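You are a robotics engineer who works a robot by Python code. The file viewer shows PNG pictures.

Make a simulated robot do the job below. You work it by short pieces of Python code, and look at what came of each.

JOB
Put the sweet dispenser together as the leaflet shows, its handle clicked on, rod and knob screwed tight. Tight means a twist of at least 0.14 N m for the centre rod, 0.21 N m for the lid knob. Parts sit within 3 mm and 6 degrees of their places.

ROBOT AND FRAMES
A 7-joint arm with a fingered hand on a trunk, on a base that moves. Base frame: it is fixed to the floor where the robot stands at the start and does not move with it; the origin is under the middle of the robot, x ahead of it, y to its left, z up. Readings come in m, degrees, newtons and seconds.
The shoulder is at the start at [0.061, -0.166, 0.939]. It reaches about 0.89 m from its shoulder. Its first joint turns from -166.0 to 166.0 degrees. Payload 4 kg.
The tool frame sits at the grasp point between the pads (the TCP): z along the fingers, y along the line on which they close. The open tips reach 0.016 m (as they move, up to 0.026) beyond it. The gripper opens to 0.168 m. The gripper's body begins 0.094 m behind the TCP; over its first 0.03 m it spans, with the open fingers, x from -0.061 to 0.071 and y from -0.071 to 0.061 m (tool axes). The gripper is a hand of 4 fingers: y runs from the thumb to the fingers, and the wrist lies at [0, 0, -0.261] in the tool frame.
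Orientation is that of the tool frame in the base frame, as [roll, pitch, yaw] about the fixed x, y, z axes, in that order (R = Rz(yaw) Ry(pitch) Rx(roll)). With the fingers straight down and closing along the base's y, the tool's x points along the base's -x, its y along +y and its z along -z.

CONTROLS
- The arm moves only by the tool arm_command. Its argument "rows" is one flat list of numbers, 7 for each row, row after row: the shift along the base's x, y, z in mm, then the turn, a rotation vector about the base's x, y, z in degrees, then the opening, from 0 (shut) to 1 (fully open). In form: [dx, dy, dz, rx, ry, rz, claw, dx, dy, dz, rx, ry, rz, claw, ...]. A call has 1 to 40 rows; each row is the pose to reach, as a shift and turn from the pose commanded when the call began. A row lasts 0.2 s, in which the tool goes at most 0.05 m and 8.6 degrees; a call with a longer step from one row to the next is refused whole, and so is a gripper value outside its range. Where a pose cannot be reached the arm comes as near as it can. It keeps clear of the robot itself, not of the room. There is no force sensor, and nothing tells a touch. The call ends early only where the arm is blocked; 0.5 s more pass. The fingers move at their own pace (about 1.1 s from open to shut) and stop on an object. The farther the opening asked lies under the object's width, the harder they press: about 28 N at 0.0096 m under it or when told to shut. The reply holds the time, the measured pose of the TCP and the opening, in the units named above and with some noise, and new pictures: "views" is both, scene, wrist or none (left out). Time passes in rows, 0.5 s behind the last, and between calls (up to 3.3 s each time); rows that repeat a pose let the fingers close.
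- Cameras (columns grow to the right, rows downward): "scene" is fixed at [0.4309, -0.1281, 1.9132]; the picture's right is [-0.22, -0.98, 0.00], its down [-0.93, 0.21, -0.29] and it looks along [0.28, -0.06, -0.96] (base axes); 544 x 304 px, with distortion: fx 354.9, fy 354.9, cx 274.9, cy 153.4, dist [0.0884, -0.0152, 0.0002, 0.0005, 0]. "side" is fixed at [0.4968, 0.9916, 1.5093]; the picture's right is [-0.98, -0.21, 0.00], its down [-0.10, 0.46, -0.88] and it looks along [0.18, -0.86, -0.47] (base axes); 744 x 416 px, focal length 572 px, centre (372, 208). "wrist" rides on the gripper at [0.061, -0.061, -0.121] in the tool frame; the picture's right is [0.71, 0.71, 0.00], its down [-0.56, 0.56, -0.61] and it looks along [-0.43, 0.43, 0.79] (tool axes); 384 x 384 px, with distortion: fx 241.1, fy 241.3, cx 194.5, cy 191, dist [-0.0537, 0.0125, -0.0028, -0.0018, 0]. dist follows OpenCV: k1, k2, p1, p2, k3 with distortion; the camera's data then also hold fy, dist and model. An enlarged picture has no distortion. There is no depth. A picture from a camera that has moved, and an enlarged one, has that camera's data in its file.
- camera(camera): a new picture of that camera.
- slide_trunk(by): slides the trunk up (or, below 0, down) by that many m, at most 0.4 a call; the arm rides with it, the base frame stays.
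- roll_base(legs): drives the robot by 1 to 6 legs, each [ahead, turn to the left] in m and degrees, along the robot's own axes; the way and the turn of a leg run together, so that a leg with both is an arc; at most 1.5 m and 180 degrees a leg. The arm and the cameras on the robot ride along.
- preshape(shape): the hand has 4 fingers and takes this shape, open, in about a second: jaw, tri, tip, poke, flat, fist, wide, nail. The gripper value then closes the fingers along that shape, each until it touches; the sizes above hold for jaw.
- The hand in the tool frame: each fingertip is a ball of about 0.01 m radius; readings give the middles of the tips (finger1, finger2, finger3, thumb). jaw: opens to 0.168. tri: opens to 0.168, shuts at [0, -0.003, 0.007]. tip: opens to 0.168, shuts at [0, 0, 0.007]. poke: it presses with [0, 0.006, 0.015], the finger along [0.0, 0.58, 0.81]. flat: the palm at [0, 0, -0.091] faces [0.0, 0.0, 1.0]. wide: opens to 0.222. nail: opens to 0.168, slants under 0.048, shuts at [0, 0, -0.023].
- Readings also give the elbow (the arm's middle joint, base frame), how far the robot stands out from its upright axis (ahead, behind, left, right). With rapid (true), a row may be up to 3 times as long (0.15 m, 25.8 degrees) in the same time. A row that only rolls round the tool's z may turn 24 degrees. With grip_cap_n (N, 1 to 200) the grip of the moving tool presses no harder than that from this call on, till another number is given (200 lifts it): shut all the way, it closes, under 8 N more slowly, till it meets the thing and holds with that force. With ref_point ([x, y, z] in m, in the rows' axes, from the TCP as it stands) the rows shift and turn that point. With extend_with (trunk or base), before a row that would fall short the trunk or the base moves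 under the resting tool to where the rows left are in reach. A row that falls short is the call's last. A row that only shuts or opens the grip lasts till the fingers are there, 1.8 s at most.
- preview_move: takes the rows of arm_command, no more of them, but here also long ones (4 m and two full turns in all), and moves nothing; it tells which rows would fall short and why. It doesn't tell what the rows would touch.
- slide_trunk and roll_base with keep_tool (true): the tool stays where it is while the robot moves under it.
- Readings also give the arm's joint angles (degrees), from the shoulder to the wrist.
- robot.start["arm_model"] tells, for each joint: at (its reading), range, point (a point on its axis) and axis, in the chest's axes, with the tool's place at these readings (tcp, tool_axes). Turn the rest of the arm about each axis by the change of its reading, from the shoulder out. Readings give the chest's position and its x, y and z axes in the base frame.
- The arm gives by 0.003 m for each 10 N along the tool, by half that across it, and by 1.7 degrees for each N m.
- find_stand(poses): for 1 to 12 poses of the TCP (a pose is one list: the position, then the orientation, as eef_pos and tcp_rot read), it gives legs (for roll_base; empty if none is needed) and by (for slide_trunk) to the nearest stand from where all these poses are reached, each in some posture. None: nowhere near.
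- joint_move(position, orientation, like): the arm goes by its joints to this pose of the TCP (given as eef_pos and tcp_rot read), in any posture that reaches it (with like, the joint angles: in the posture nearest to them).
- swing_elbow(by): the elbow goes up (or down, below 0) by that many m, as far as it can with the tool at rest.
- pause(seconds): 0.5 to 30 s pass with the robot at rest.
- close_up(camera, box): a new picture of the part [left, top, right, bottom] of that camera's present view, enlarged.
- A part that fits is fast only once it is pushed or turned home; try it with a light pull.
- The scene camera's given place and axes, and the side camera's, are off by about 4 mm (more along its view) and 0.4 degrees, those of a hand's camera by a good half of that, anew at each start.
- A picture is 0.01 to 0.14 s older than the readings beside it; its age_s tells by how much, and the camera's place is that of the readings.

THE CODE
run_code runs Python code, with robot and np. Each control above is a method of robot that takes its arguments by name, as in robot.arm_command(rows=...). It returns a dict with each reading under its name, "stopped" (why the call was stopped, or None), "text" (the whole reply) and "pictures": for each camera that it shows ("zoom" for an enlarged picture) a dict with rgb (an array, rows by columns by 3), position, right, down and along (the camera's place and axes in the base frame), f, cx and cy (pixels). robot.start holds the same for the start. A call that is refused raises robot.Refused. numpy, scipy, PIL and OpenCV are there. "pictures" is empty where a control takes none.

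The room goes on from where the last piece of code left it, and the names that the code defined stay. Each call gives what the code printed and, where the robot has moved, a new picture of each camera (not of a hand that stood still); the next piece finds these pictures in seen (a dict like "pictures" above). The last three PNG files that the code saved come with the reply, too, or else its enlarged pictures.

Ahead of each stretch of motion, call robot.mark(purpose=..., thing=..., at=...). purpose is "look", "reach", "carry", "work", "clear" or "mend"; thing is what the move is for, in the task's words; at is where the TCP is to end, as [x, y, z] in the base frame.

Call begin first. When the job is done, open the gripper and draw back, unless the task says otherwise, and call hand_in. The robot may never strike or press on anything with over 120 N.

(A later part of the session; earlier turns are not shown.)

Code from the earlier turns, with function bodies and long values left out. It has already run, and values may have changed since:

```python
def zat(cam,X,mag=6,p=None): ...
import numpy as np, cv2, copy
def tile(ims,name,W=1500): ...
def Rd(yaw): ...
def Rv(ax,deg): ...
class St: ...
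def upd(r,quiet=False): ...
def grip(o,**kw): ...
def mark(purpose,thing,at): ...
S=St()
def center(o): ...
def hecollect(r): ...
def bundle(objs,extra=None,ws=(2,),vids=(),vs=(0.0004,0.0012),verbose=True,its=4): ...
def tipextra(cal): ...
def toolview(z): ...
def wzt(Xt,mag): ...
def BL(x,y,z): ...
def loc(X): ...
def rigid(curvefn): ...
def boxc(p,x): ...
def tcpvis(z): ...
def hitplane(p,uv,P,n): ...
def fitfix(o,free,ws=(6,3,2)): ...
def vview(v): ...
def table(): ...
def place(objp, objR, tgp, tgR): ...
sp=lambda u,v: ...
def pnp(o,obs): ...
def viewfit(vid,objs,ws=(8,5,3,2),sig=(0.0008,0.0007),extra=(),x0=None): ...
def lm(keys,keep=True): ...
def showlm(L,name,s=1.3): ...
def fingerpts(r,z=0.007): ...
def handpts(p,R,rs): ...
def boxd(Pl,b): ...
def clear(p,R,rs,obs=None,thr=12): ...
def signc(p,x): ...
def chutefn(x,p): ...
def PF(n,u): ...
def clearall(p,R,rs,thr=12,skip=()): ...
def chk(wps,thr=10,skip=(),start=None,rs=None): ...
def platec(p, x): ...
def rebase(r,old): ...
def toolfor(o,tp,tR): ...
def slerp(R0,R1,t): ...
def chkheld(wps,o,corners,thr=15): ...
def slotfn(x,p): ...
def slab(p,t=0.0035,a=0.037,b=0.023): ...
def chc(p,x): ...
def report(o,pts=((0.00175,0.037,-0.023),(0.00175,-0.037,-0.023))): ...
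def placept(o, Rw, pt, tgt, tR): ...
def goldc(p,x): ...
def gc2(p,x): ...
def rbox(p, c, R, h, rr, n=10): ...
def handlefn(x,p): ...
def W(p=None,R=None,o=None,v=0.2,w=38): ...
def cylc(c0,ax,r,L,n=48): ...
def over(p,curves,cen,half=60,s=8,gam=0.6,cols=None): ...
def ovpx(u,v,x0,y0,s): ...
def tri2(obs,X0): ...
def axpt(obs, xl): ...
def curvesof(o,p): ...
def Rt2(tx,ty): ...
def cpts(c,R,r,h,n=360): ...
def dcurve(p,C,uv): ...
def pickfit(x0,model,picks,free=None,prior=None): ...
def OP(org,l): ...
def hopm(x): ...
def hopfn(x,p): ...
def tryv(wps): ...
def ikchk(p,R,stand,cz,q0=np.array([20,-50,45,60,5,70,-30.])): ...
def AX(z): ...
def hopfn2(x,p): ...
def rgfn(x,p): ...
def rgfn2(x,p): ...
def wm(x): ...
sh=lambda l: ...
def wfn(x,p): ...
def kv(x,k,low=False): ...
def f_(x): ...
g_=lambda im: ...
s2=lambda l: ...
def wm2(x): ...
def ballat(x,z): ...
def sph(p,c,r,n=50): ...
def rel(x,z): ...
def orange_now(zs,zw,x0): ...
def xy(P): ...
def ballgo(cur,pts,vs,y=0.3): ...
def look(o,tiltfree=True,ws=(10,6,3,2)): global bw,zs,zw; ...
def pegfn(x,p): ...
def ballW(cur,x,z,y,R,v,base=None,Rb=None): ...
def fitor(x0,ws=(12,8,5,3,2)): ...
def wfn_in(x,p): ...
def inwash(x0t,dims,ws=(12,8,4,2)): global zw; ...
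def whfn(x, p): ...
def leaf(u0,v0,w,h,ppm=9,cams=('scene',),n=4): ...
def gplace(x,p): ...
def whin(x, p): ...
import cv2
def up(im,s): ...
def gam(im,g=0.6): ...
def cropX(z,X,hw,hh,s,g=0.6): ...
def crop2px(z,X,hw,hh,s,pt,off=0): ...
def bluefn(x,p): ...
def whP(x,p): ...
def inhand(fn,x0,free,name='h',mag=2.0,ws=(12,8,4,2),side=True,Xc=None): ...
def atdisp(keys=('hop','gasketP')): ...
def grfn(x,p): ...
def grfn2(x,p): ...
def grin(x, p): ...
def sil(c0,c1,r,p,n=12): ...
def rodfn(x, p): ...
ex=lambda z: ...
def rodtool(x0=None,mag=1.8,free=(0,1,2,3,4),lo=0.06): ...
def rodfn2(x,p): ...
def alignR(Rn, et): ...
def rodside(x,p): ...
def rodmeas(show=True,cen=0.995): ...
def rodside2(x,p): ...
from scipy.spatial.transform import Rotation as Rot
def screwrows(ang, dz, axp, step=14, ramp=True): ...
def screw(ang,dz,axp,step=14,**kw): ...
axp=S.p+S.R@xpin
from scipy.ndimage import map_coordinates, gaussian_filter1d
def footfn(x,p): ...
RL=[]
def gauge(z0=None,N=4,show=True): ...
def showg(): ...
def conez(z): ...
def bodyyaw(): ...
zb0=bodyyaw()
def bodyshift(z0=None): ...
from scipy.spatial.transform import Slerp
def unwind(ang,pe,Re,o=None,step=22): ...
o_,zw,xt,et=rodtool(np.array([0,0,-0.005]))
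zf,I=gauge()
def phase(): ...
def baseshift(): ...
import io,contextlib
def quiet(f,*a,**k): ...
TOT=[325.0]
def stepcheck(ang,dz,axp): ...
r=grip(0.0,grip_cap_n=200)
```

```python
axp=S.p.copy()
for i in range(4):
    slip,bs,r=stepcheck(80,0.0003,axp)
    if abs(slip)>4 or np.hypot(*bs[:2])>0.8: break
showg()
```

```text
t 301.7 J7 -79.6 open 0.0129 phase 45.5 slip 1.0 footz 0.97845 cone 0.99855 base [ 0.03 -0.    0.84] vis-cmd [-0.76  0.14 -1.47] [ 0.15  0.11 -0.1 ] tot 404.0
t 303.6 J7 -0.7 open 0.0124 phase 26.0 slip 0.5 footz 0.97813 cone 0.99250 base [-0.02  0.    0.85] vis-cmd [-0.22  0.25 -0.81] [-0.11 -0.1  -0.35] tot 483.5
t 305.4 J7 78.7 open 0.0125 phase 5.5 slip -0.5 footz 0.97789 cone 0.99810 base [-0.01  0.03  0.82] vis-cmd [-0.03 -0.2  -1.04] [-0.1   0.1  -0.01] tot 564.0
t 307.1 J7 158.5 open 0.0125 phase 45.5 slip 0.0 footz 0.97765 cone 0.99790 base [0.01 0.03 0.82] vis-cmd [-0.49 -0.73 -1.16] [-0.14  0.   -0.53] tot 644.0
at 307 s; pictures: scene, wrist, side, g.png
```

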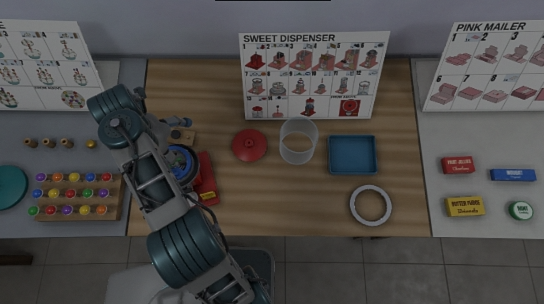

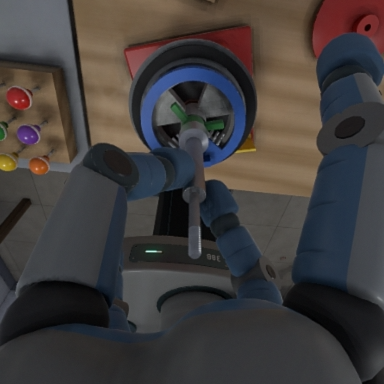

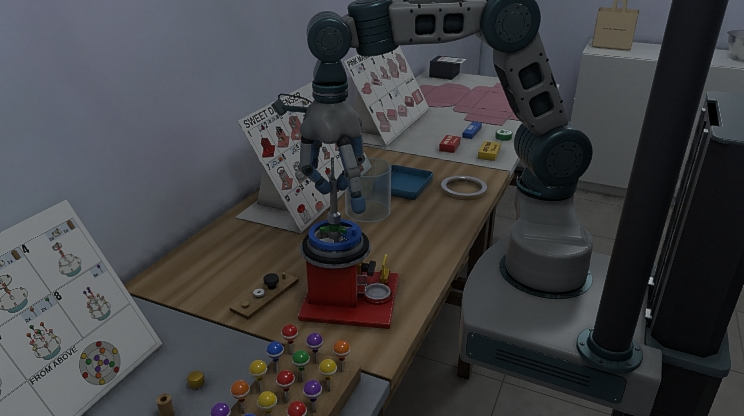

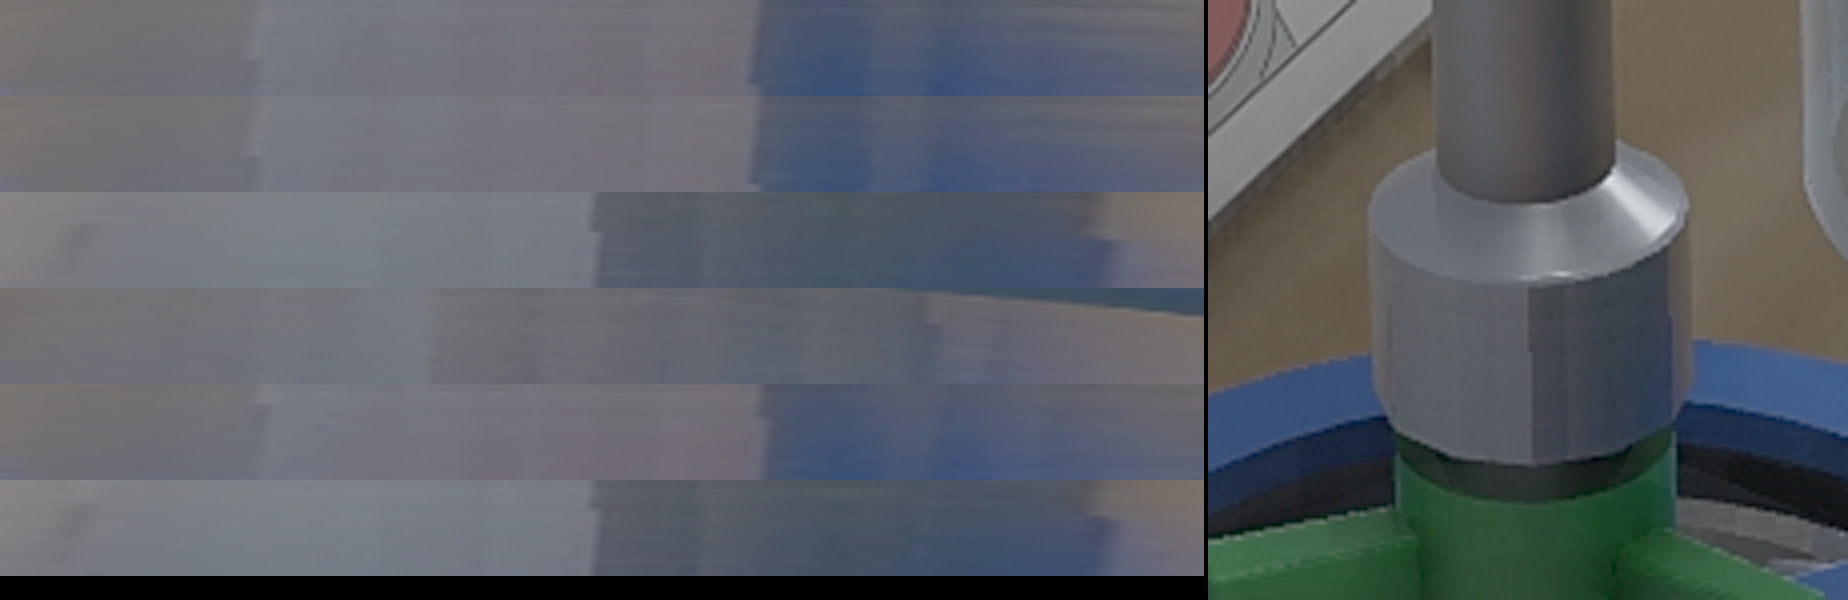

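```python
def regrip(ztcp,ystart=94,ang=None):
    r=quiet(grip,0.034)
    yaw=np.degrees(np.arctan2(S.R[1,1],S.R[0,1]))-90
    ang=(ystart-yaw)%360 if ang is None else ang
    r=quiet(unwind,ang,[0.7589,0.0893,ztcp],Rd(ystart)); quiet(hecollect,r)
    print('unwound',ang,'J7',r['joint angles'][6])
    r=quiet(grip,0.0,grip_cap_n=200); print('open',r['opening'],np.round(np.array(r['fingertips'])*1000,1).tolist())
    return r
r=regrip(1.0584)
axp=S.p.copy()
for i in range(3):
    slip,bs,r=stepcheck(108,0.0004,axp)
    if abs(slip)>4 or np.hypot(*bs[:2])>0.8: break
showg()
```

```text
unwound 323.0 J7 -163.5
open 0.0122 [[100.0, -0.4, 4.3], [0.4, 13.0, 5.9], [-104.2, 0.4, 1.4], [-0.4, -13.2, 4.8]]
t 318.0 J7 -55.9 open 0.0122 phase 57.5 slip 0.0 footz 0.97726 cone 0.99750 base [0.01 0.02 0.84] vis-cmd [-0.86 -0.61 -1.  ] [-0.1   0.04  0.09] tot 752.0
t 320.2 J7 51.7 open 0.0121 phase 10.0 slip 0.5 footz 0.97689 cone 0.99710 base [-0.05  0.02  0.81] vis-cmd [-0.86  0.42 -0.95] [-0.35  0.09  0.01] tot 859.5
t 322.3 J7 159.8 open 0.0121 phase 48.0 slip 26.0 footz 0.97651 cone 0.99670 base [-0.08  0.02  0.8 ] vis-cmd [ 0.27 -0.22 -0.6 ] [-0.1   0.19 -0.02] tot 941.5
at 322 s; pictures: scene, wrist, side, g.png
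```

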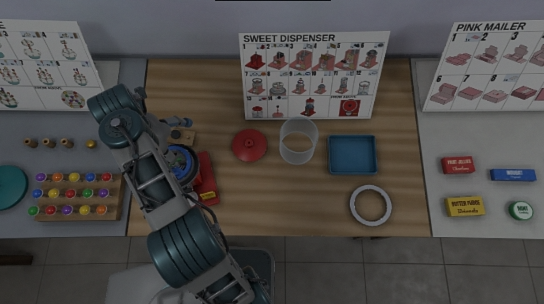

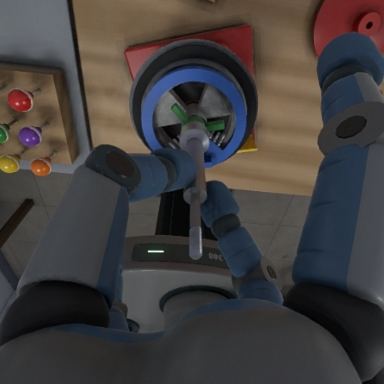

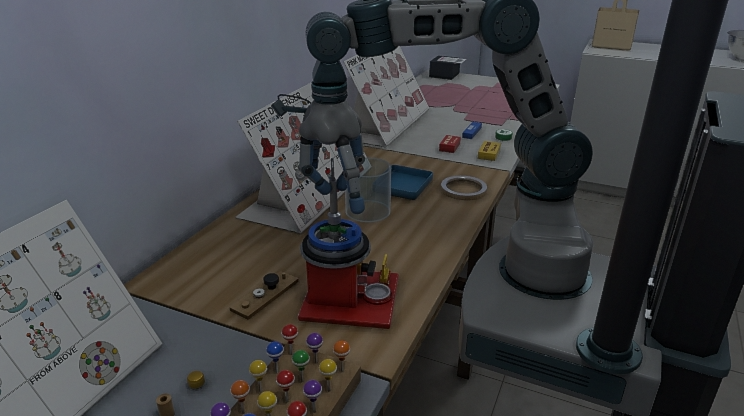

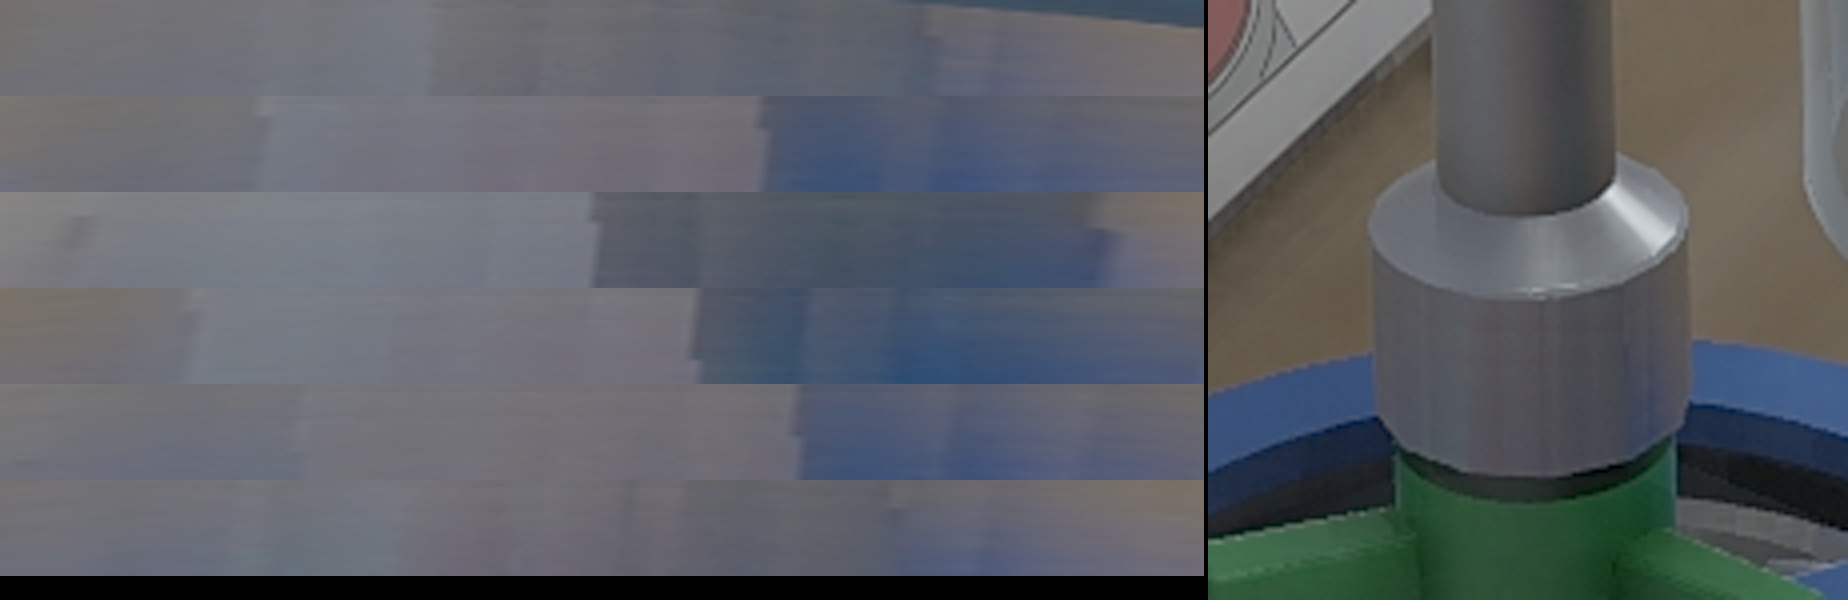

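```python
TOT[0]=967.5
PH=[22.0]
def stepcheck(ang,dz,axp):
    z0=RL[-1][0]; r=quiet(screw,ang,dz,axp); quiet(hecollect,r)
    L=quiet(atdisp,('blueP','gasketP')); pv_,Rv_=tcpvis(L[0][1])[:2]
    lag=Rot.from_matrix(Rv_@S.R.T).as_rotvec(degrees=True)
    quiet(gauge); ph=phase(); slip=(ph-(PH[0]-ang)+10)%60-10; bs=baseshift()
    slipz=ang-(z0-RL[-1][0])/0.00125*360
    if abs(slip)>4 and abs(slipz)<12: print('  (weak seams)'); slip_used=0; PH[0]=(PH[0]-ang)%60
    else: slip_used=slip; PH[0]=ph
    TOT[0]+=ang-slip_used
    print('t',r['clock'],'J7',r['joint angles'][6],'open',r['opening'],'phase',ph,'slip',slip,'slipz %.0f'%slipz,'footz %.5f'%RL[-1][0],'cone %.5f'%conez(RL[-1][1])[0],'base',np.round(bs,2),'vis-cmd',((pv_-S.p)*1000).round(2),lag.round(2),'tot',TOT[0])
    return max(abs(slip_used),abs(slipz) if abs(slipz)>20 else 0),bs,r
r=regrip(1.0573)
axp=S.p.copy()
for i in range(3):
    slip,bs,r=stepcheck(108,0.0004,axp)
    if abs(slip)>4 or np.hypot(*bs[:2])>0.8: break
showg()
```

```text
unwound 324.0 J7 -162.8
open 0.0102 [[101.8, -0.1, 3.3], [-0.1, 12.5, 5.4], [-100.0, 0.6, 3.5], [0.3, -12.8, 4.7]]
t 332.9 J7 -55.1 open 0.01 phase 34.0 slip 0.0 slipz 0 footz 0.97614 cone 0.99640 base [-0.05  0.04  0.8 ] vis-cmd [-0.46 -0.16 -0.68] [ 0.19 -0.11  0.13] tot 1075.5
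t 335.1 J7 51.8 open 0.01 phase 46.0 slip 0.0 slipz -2 footz 0.97576 cone 0.99590 base [-0.08  0.    0.82] vis-cmd [-0.12 -0.29 -0.97] [-0.26  0.01 -0.09] tot 1183.5
t 337.9 J7 159.9 open 0.01 phase 57.5 slip -0.5 slipz 10 footz 0.97542 cone 0.99550 base [-0.09  0.03  0.81] vis-cmd [-0.4  -0.35 -0.51] [-0.18  0.42 -0.14] tot 1292.0
at 338 s; pictures: scene, wrist, side, g.png
```

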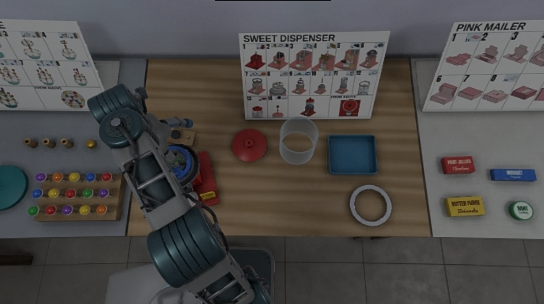

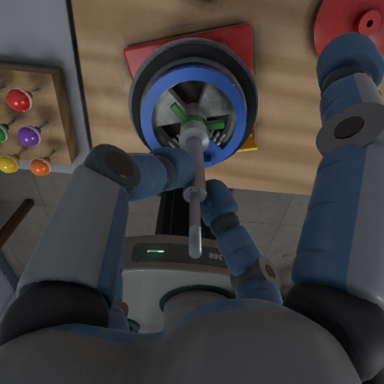

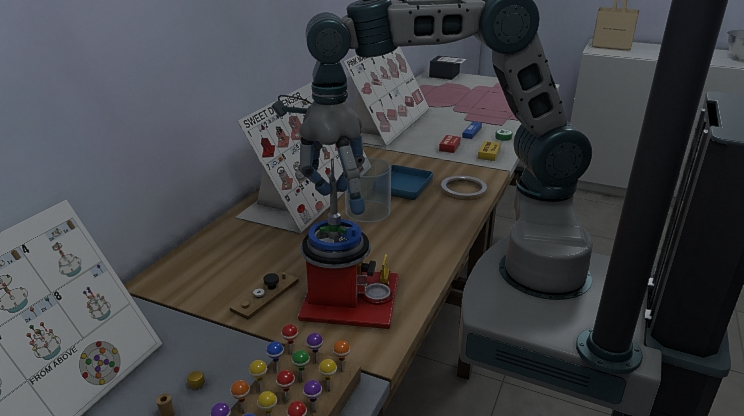

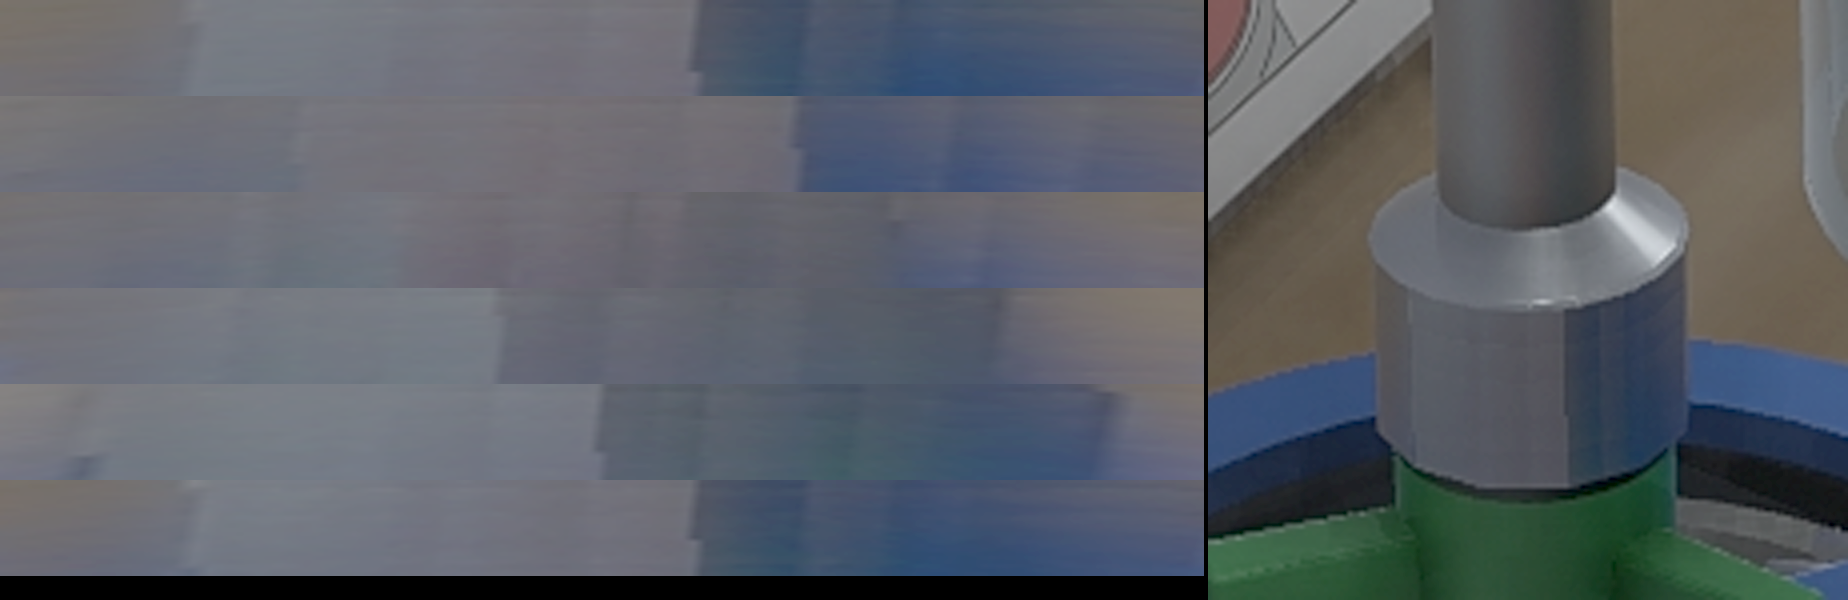

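```python
r=regrip(1.0562)
axp=S.p.copy()
for a in (100,70,70,70):
    slip,bs,r=stepcheck(a,0.00125*a/360,axp)
    if abs(slip)>4 or np.hypot(*bs[:2])>0.8: break
showg()
```

```text
unwound 324.0 J7 -162.8
open 0.0107 [[115.8, 0.4, -5.1], [-0.7, 14.0, 6.4], [-115.5, -0.5, -5.4], [0.5, -12.2, 6.5]]
t 347.6 J7 -63.8 open 0.0108 phase 18.0 slip 0.5 slipz -3 footz 0.97506 cone 0.99515 base [-0.08  0.05  0.82] vis-cmd [-0.72 -1.15 -1.47] [-0.22  0.01 -0.04] tot 1391.5
t 349.2 J7 5.9 open 0.0108 phase 30.0 slip 22.0 slipz 25 footz 0.97491 cone 0.99755 base [-0.1   0.05  0.81] vis-cmd [-1.96  0.97 -1.19] [-0.22 -0.11 -0.06] tot 1439.5
at 349 s; pictures: scene, wrist, side, g.png
```

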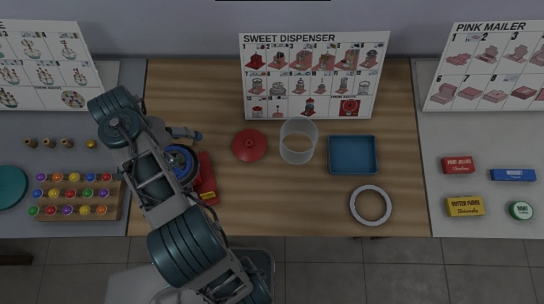

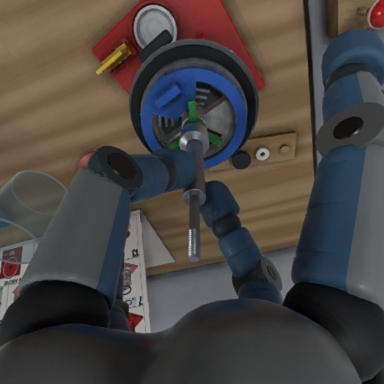

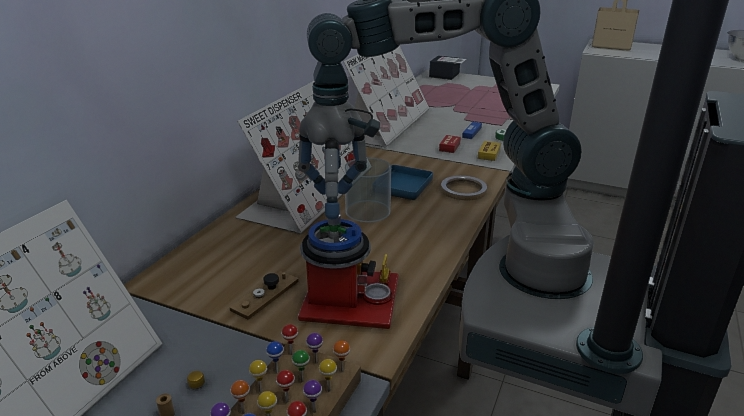

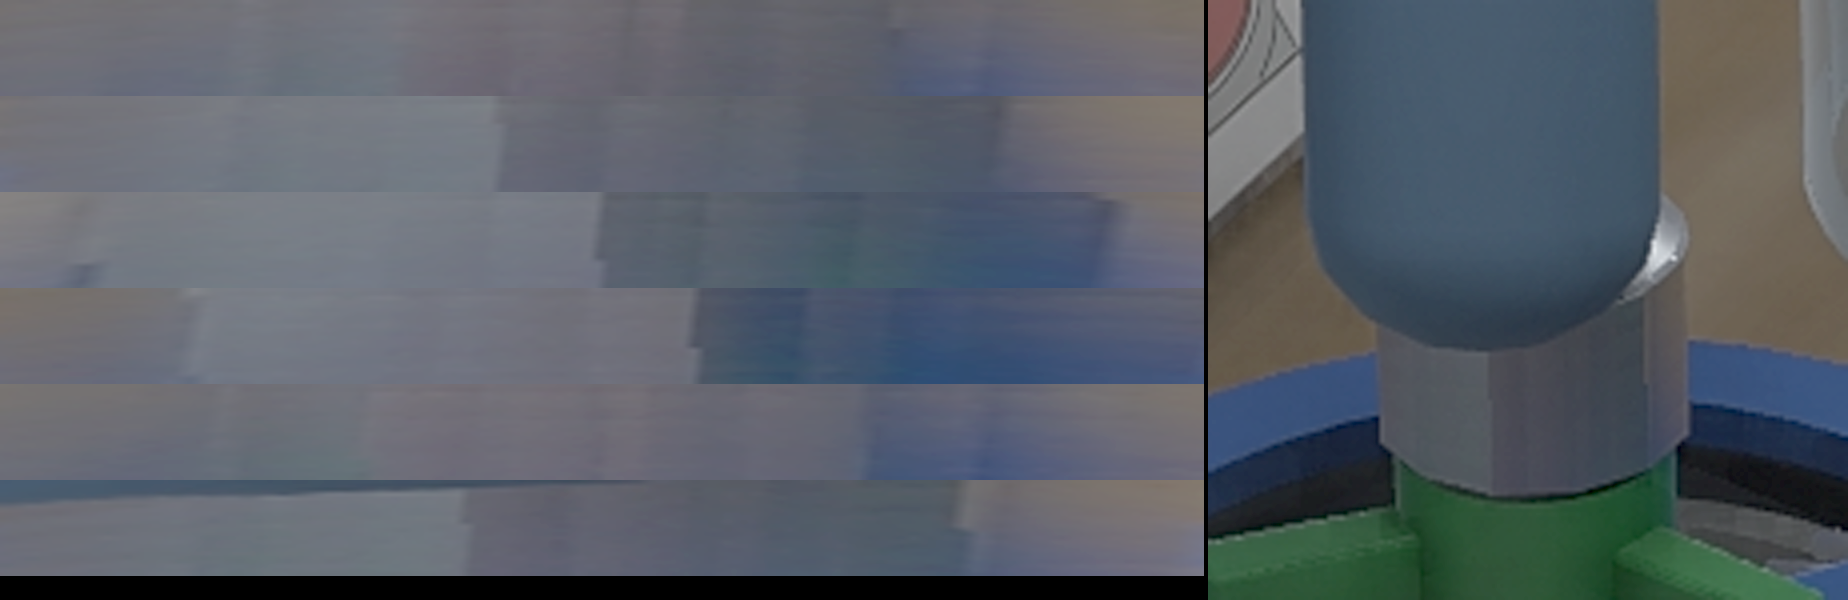

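```python
print(r['text'])
print(robot.start['text'][:1500] if 'text' in robot.start else robot.start.keys())
```

```text
clock: 349.2
eef_pos: [0.7551, 0.0897, 1.0549]
tcp_rot: [180.0, 0.3, 103.9]
opening: 0.0108
shape: tip
fingertips: [[0.1003, 0.0003, 0.0042], [-0.0007, 0.014, 0.0064], [-0.0968, -0.0004, 0.0046], [0.0005, -0.0122, 0.0065]]
joint angles: [68.8, -103.1, 15.0, 88.9, 1.1, 76.1, 5.9]
elbow: [0.4875, -0.0105, 1.3502]
joints allow a turn about the tool's z of: [240.0, -180.0]
trunk travel left (down, up): [-0.588, 0.002]
robot x, y, heading: [0.312, 0.1336, -13.2]
stands out: [0.506, 0.255, 0.267, 0.267]
chest position: [0.31, 0.1323, 1.1041]
chest axes: [[0.9728, -0.2316, 0.0003], [0.2316, 0.9728, 0.0001], [-0.0003, 0.0, 1.0]]
clock: 0.0
eef_pos: [0.3412, -0.3551, 1.0504]
tcp_rot: [179.9, 0.0, 180.0]
opening: 0.1679
shape: jaw
fingertips: [[0.0934, 0.0006, 0.007], [0.0002, 0.0931, 0.0071], [-0.093, -0.0002, 0.0077], [0.0, -0.0929, 0.0066]]
joint angles: [89.5, -46.3, 7.6, 82.4, -46.9, 90.0, -86.4]
elbow: [0.1127, -0.2123, 1.2764]
trunk travel left (down, up): [-0.503, 0.087]
robot x, y, heading: [0.004, -0.0005, 0.1]
stands out: [0.446, 0.255, 0.267, 0.459]
chest position: [-0.0002, -0.0006, 1.0193]
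chest axes: [[1.0, 0.0, 0.0], [0.0, 1.0, 0.0001], [0.0, -0.0001, 1.0]]
at 349 s; pictures: none, as the robot has not moved
```

```python
def avgz(f,N=6):
    zs=[f() for i in range(N)]; z=dict(zs[0]); z['rgbf']=np.mean([q['rgb'].astype(np.float32) for q in zs],0); z['rgb']=z['rgbf'].round().astype(np.uint8); return z
Xh6=S.p+np.array([0,0,0.30])
def refs():
    a=avgz(lambda: zat('scene',Xh6,4.5))
    b=avgz(lambda: robot.close_up(camera='wrist',box=[0,0,384,384])['pictures']['zoom'])
    c=avgz(lambda: robot.close_up(camera='wrist',box=[70,0,290,220])['pictures']['zoom'])
    d=avgz(lambda: zat('side',S.p+[0,0,0.17],3))
    return a,b,c,d
ref0=refs()
tile([gam(q['rgb']) for q in ref0],'t.png',1400)
```

```text
at 349 s; pictures: t.png
```

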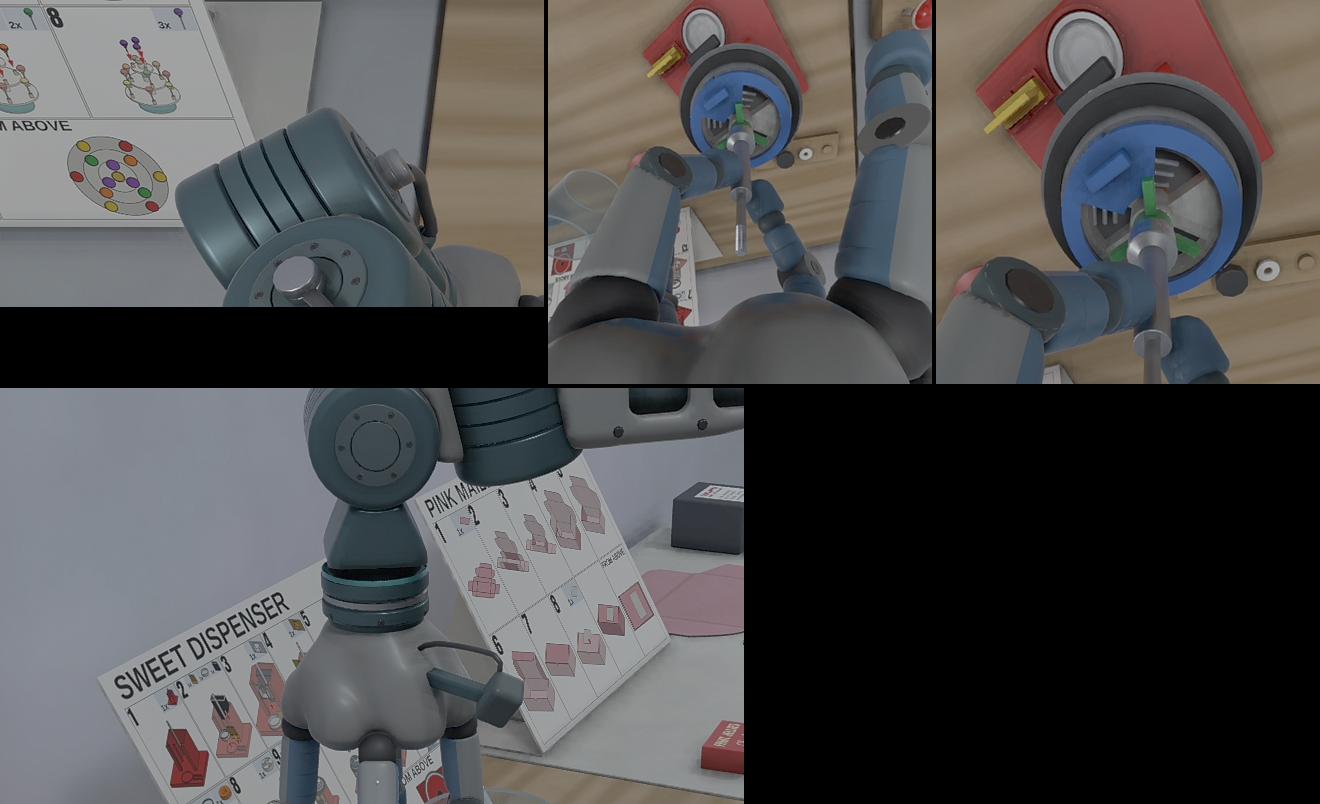

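```python
L0=atdisp(('blueP','gasketP'))
o_,zw,xt,et=rodtool(np.array([0,0,-0.005]))
tile([over(zw,curvesof(o_,zw),S.p+S.R@np.array([0,0,0.012]),190,3)],'t.png',1900)
ref0b=avgz(lambda: zat('scene',S.p+np.array([-0.02,0,0.33]),3))
tile([gam(up(ref0b['rgb'],2))],'t2.png',1400)
```

```text
view 164 [ 1.25 -0.98 -0.56] [0.012 0.014 0.003] inl 176 / 236 vis-cmd [-1.97  0.95 -1.17] [-0.22 -0.11 -0.06]
rodh [ 0.7576  0.0896  1.0617 -0.0041 -0.0055  0.0069  0.0028  0.0029] ['wrist 0.27px 87/120']
shoulder tool [-0.8   0.5  -7.26] axis tool [ 0.0011 -0.0035 -1.    ]
crop origin 2 8 scale 3
at 349 s; pictures: t.png, t2.png
```

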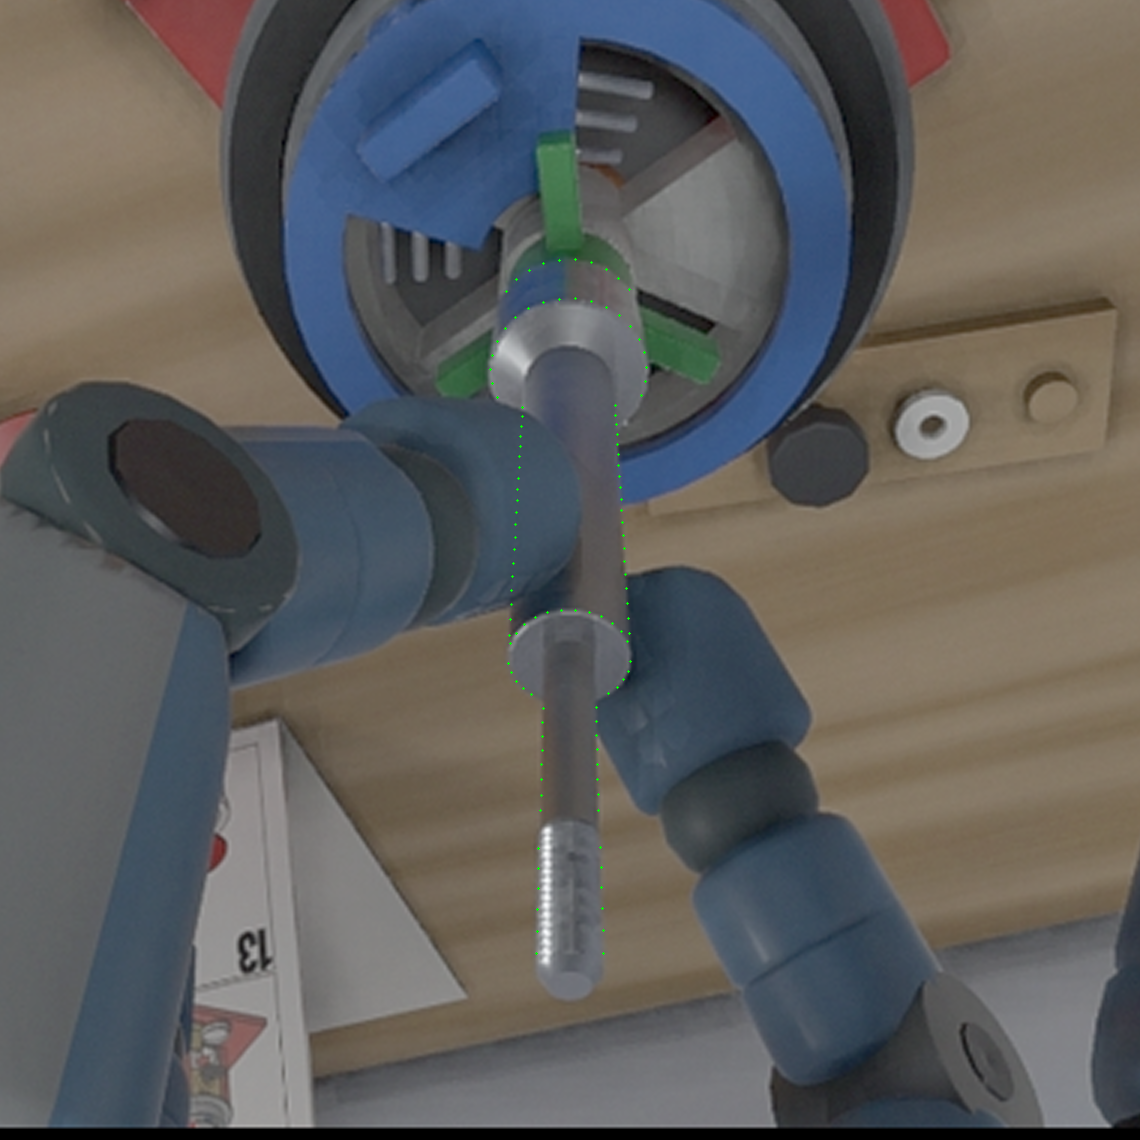

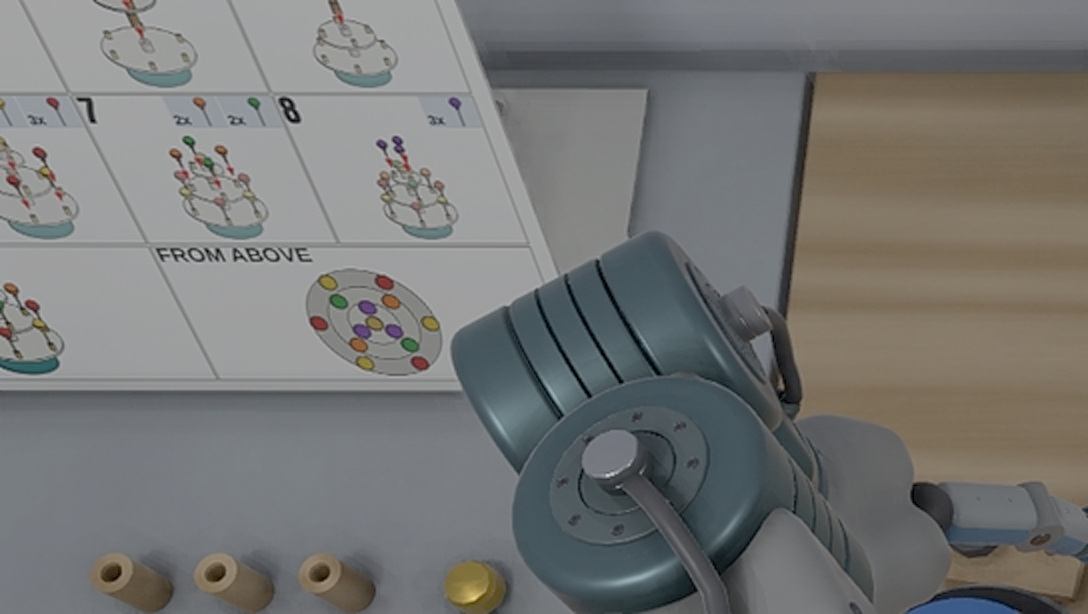

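```python
slip,bs,r=stepcheck(25,0.0,axp); print(r['fingertips'],r['joint angles'],r['tcp_rot'])
showg()
L0=atdisp(('blueP','gasketP'))
o_,zw,xt,et=rodtool(np.array([0,0,-0.006]))
ref0=refs()
tile([over(zw,curvesof(o_,zw),S.p+S.R@np.array([0,0,0.012]),190,2)],'t.png',1900)
```

```text
t 350.3 J7 31.2 open 0.0114 phase 30.5 slip 25.5 slipz 29 footz 0.97492 cone 0.99510 base [-0.08  0.05  0.84] vis-cmd [-1.1   4.55 -1.3 ] [-0.15  0.09  0.41] tot 1439.0
[[0.1003, 0.0003, 0.0042], [-0.0002, 0.0128, 0.005], [-0.0968, -0.0004, 0.0046], [-0.0012, -0.0115, 0.005]] [68.3, -102.8, 15.2, 88.6, 0.6, 76.5, 31.2] [-179.9, 0.3, 79.2]
view 165 [ 1.44 -0.07 -0.18] [0.001 0.015 0.003] inl 191 / 236 vis-cmd [-1.06  4.52 -1.3 ] [-0.15  0.09  0.41]
rodh [0.7581 0.089  1.0562 0.0361 0.0204 0.0069 0.0028 0.0029] ['wrist 0.36px 72/120']
shoulder tool [-4.69  1.1  -1.87] axis tool [-0.0347  0.0256 -0.9991]
crop origin -2 13 scale 2
at 350 s; pictures: scene, wrist, side, g.png, t.png
```

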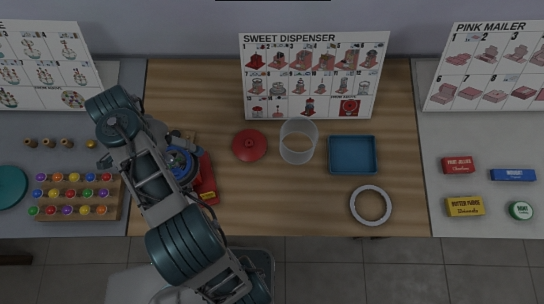

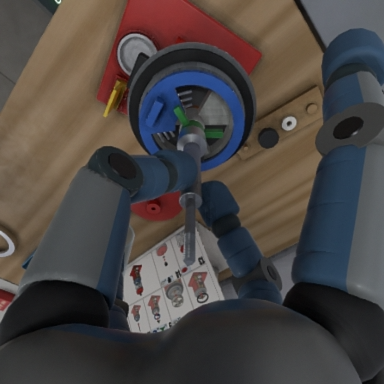

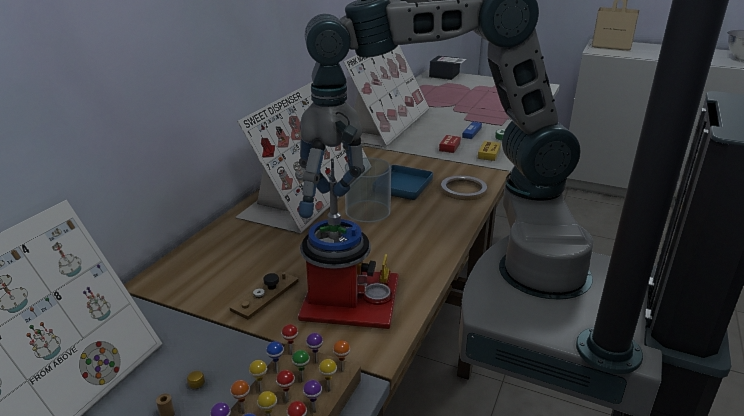

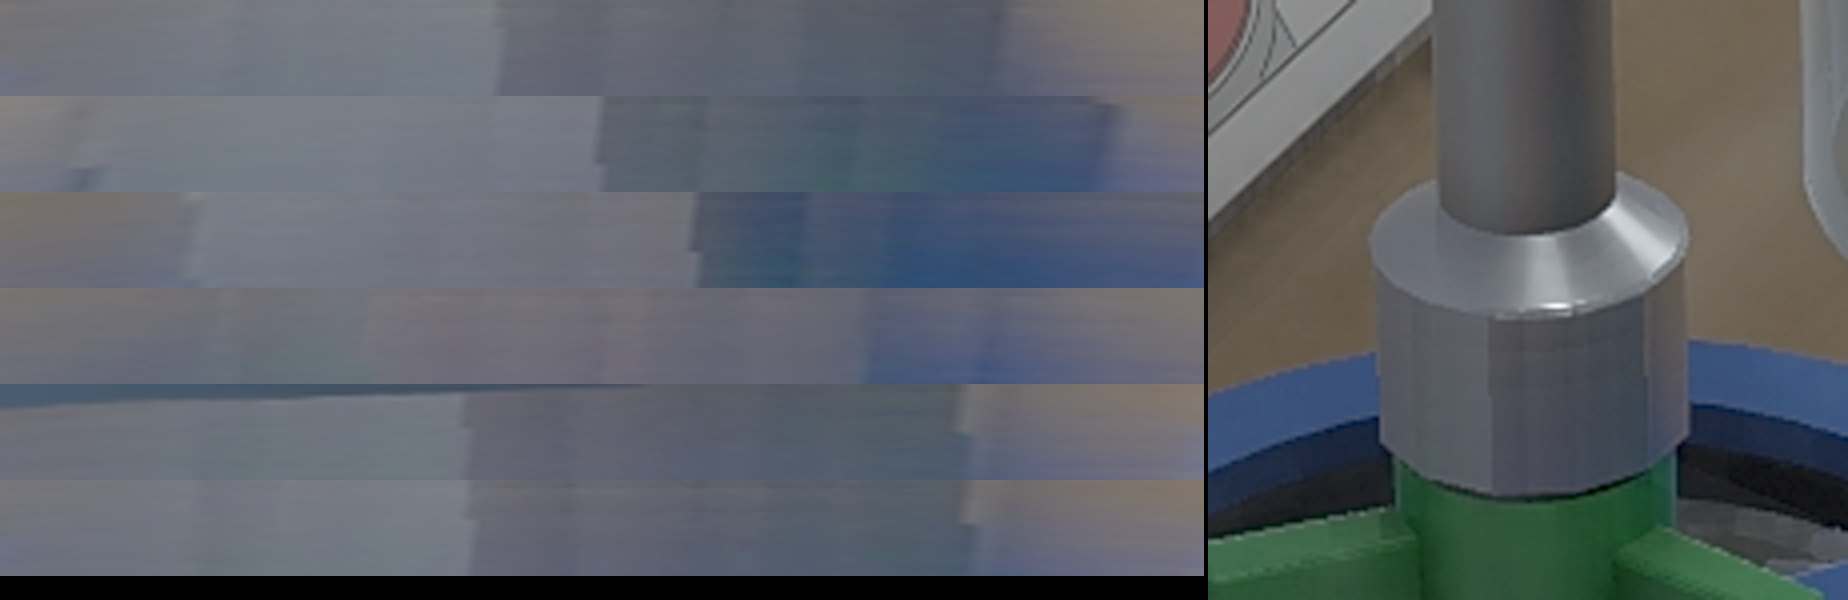

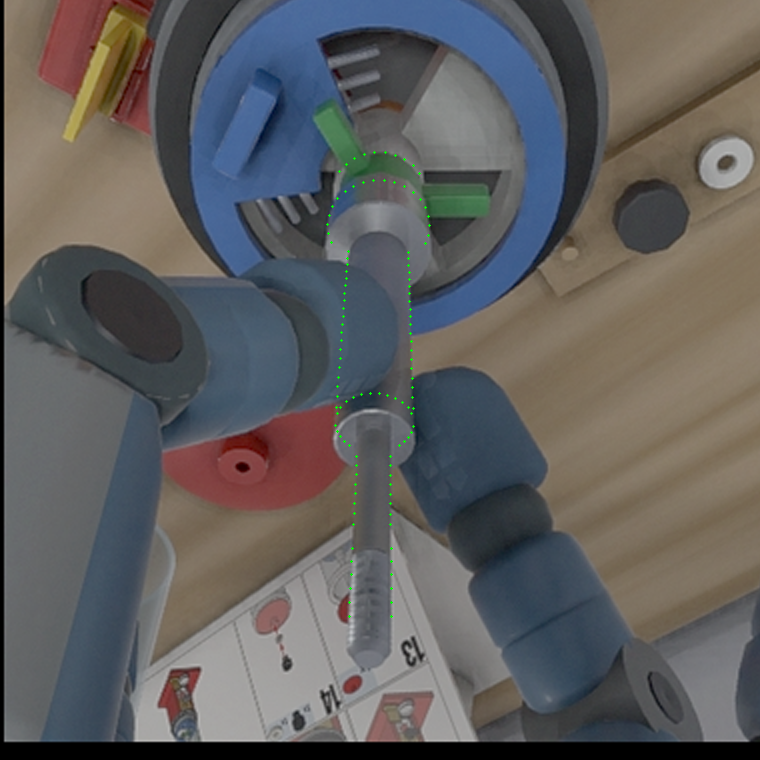

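```python
pv0,Rv0=tcpvis(L0[0][1])[:2]; q0=np.array(r['joint angles'])
mark('clear','centre rod',[0.7589,0.0893,1.135])
r=grip(0.04)
ref1=refs()
L1=atdisp(('blueP','gasketP')); pv1,Rv1=tcpvis(L1[0][1])[:2]
print('hand moved',(pv1-pv0)*1000,Rot.from_matrix(Rv1@Rv0.T).as_rotvec(degrees=True),'dq',np.array(r['joint angles'])-q0)
tile([gam(ref0[0]['rgb']),gam(ref1[0]['rgb']),gam(ref0[3]['rgb']),gam(ref1[3]['rgb'])],'t.png',1500)
quiet(gauge); print(phase(),RL[-1][0])
```

```text
t 351.8 stop None tcp [0.7565 0.0884 1.0539] err mm [-2.4 -0.9 -1.7] deg [-0.29  0.06 -0.3 ] open 0.0406
  q [68.5, -102.5, 15.1, 88.6, 0.7, 76.6, 31.2] chest [0.3098, 0.1315, 1.1036] tips [[123.1, 0.3, -10.9], [0.2, 29.2, 5.8], [-123.3, 0.1, -11.8], [0.7, -30.1, 6.1]]
view 166 [0. 0. 0.] [0. 0. 0.] inl 21 / 236 vis-cmd [ 0.81  0.31 -0.72] [-0.21  0.2  -0.16]
hand moved [ 1.8674 -4.214   0.5805] [-0.0577  0.106  -0.5767] dq [ 0.2  0.3 -0.1  0.   0.1  0.1  0. ]
30.5 0.9749054487943557
at 352 s; pictures: scene, wrist, side, t.png
```

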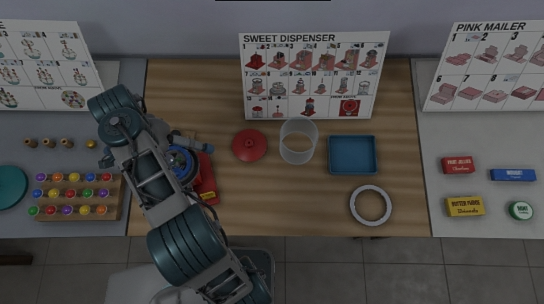

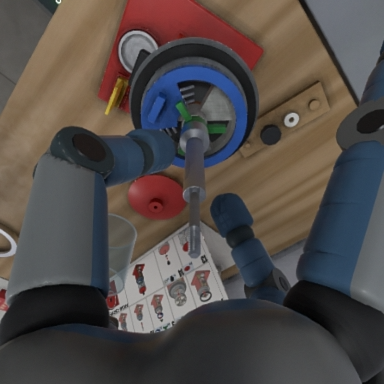

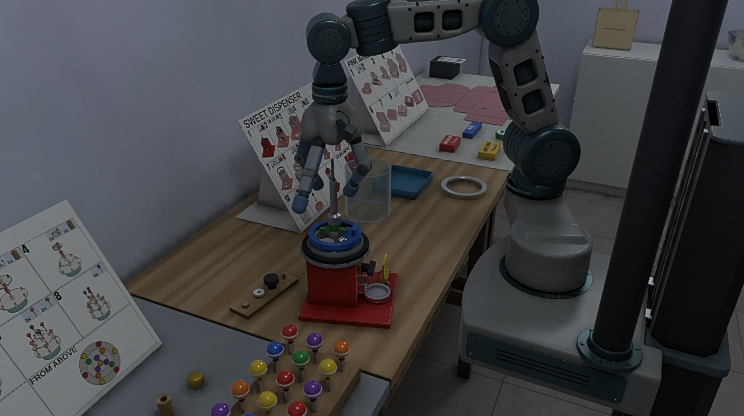

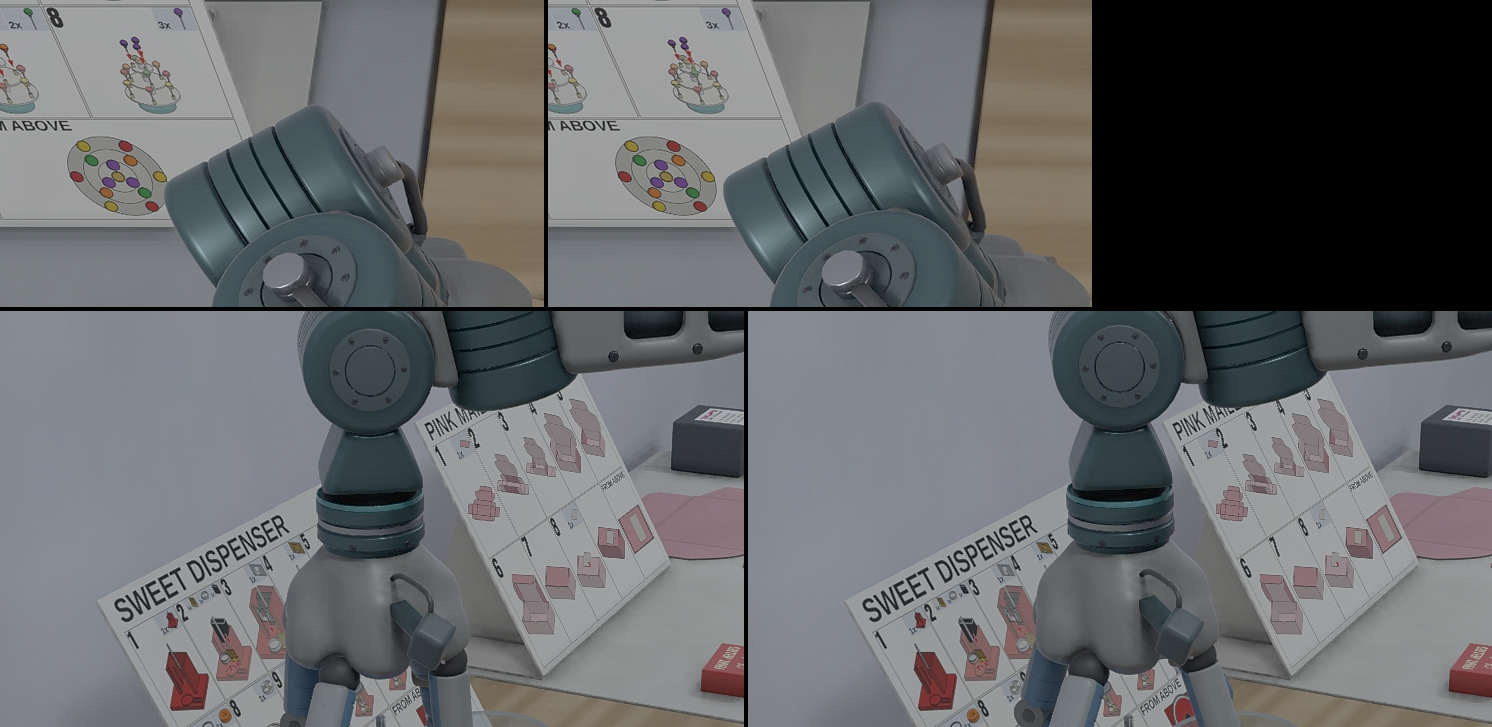

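```python
hecollect(r)
L1=atdisp(('blueP','gasketP')); pv1,Rv1=tcpvis(L1[0][1])[:2]
print('hand moved',(pv1-pv0)*1000,Rot.from_matrix(Rv1@Rv0.T).as_rotvec(degrees=True))
def ecc(a,b,mask,mode,W0):
    a=cv2.GaussianBlur(a.mean(2).astype(np.float32),(0,0),1.0); b=cv2.GaussianBlur(b.mean(2).astype(np.float32),(0,0),1.0)
    cc,Wm=cv2.findTransformECC(a,b,W0.astype(np.float32),mode,(cv2.TERM_CRITERIA_EPS|cv2.TERM_CRITERIA_COUNT,300,1e-8),mask,1)
    return cc,Wm
m=np.zeros(ref0[0]['rgb'].shape[:2],np.uint8)
cv2.fillPoly(m,[np.array([[192,185],[322,115],[400,165],[400,215],[340,205],[270,215],[228,258]])],255)
cc,Wm=ecc(ref0[0]['rgbf'],ref1[0]['rgbf'],m,cv2.MOTION_EUCLIDEAN,np.array([[1,0,10.],[0,1,-3.]]))
print('link6',cc,np.degrees(np.arctan2(Wm[1,0],Wm[0,0])),Wm[:,2])
cc,Wm=ecc(ref0[0]['rgbf'],ref1[0]['rgbf'],m,cv2.MOTION_AFFINE,Wm); print(cc,Wm)
m2=np.zeros_like(m); cv2.fillPoly(m2,[np.array([[232,300],[250,245],[320,215],[390,235],[425,300]])],255)
cc,Wm=ecc(ref0[0]['rgbf'],ref1[0]['rgbf'],m2,cv2.MOTION_EUCLIDEAN,np.array([[1,0,10.],[0,1,-3.]]))
print('link5',cc,np.degrees(np.arctan2(Wm[1,0],Wm[0,0])),Wm[:,2])
print(ref0[0]['right'],ref1[0]['right'],ref0[0]['cx'],ref1[0]['cx'])
```

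```text
view 166 [ 0.26 -0.44 -0.66] [ 0.006  0.003 -0.   ] inl 175 / 236 vis-cmd [-0.53  0.13 -0.56] [-0.21  0.21 -0.17]
hand moved [ 0.532  -4.3928  0.7332] [-0.0598  0.1179 -0.5815]
link6 0.9985857937947853 0.5216583 [13.0685 -5.6916]
0.9987139247611723 [[ 0.9974 -0.0107 14.107 ]
 [ 0.0055  0.9971 -4.0821]]
link5 0.9975987388390738 0.4216472 [13.0632 -4.4601]
[-0.2154 -0.9765  0.    ] [-0.2154 -0.9765  0.    ] 1016.9 1016.9
at 352 s; pictures: 1262_zoom.png, 1263_zoom.png
```

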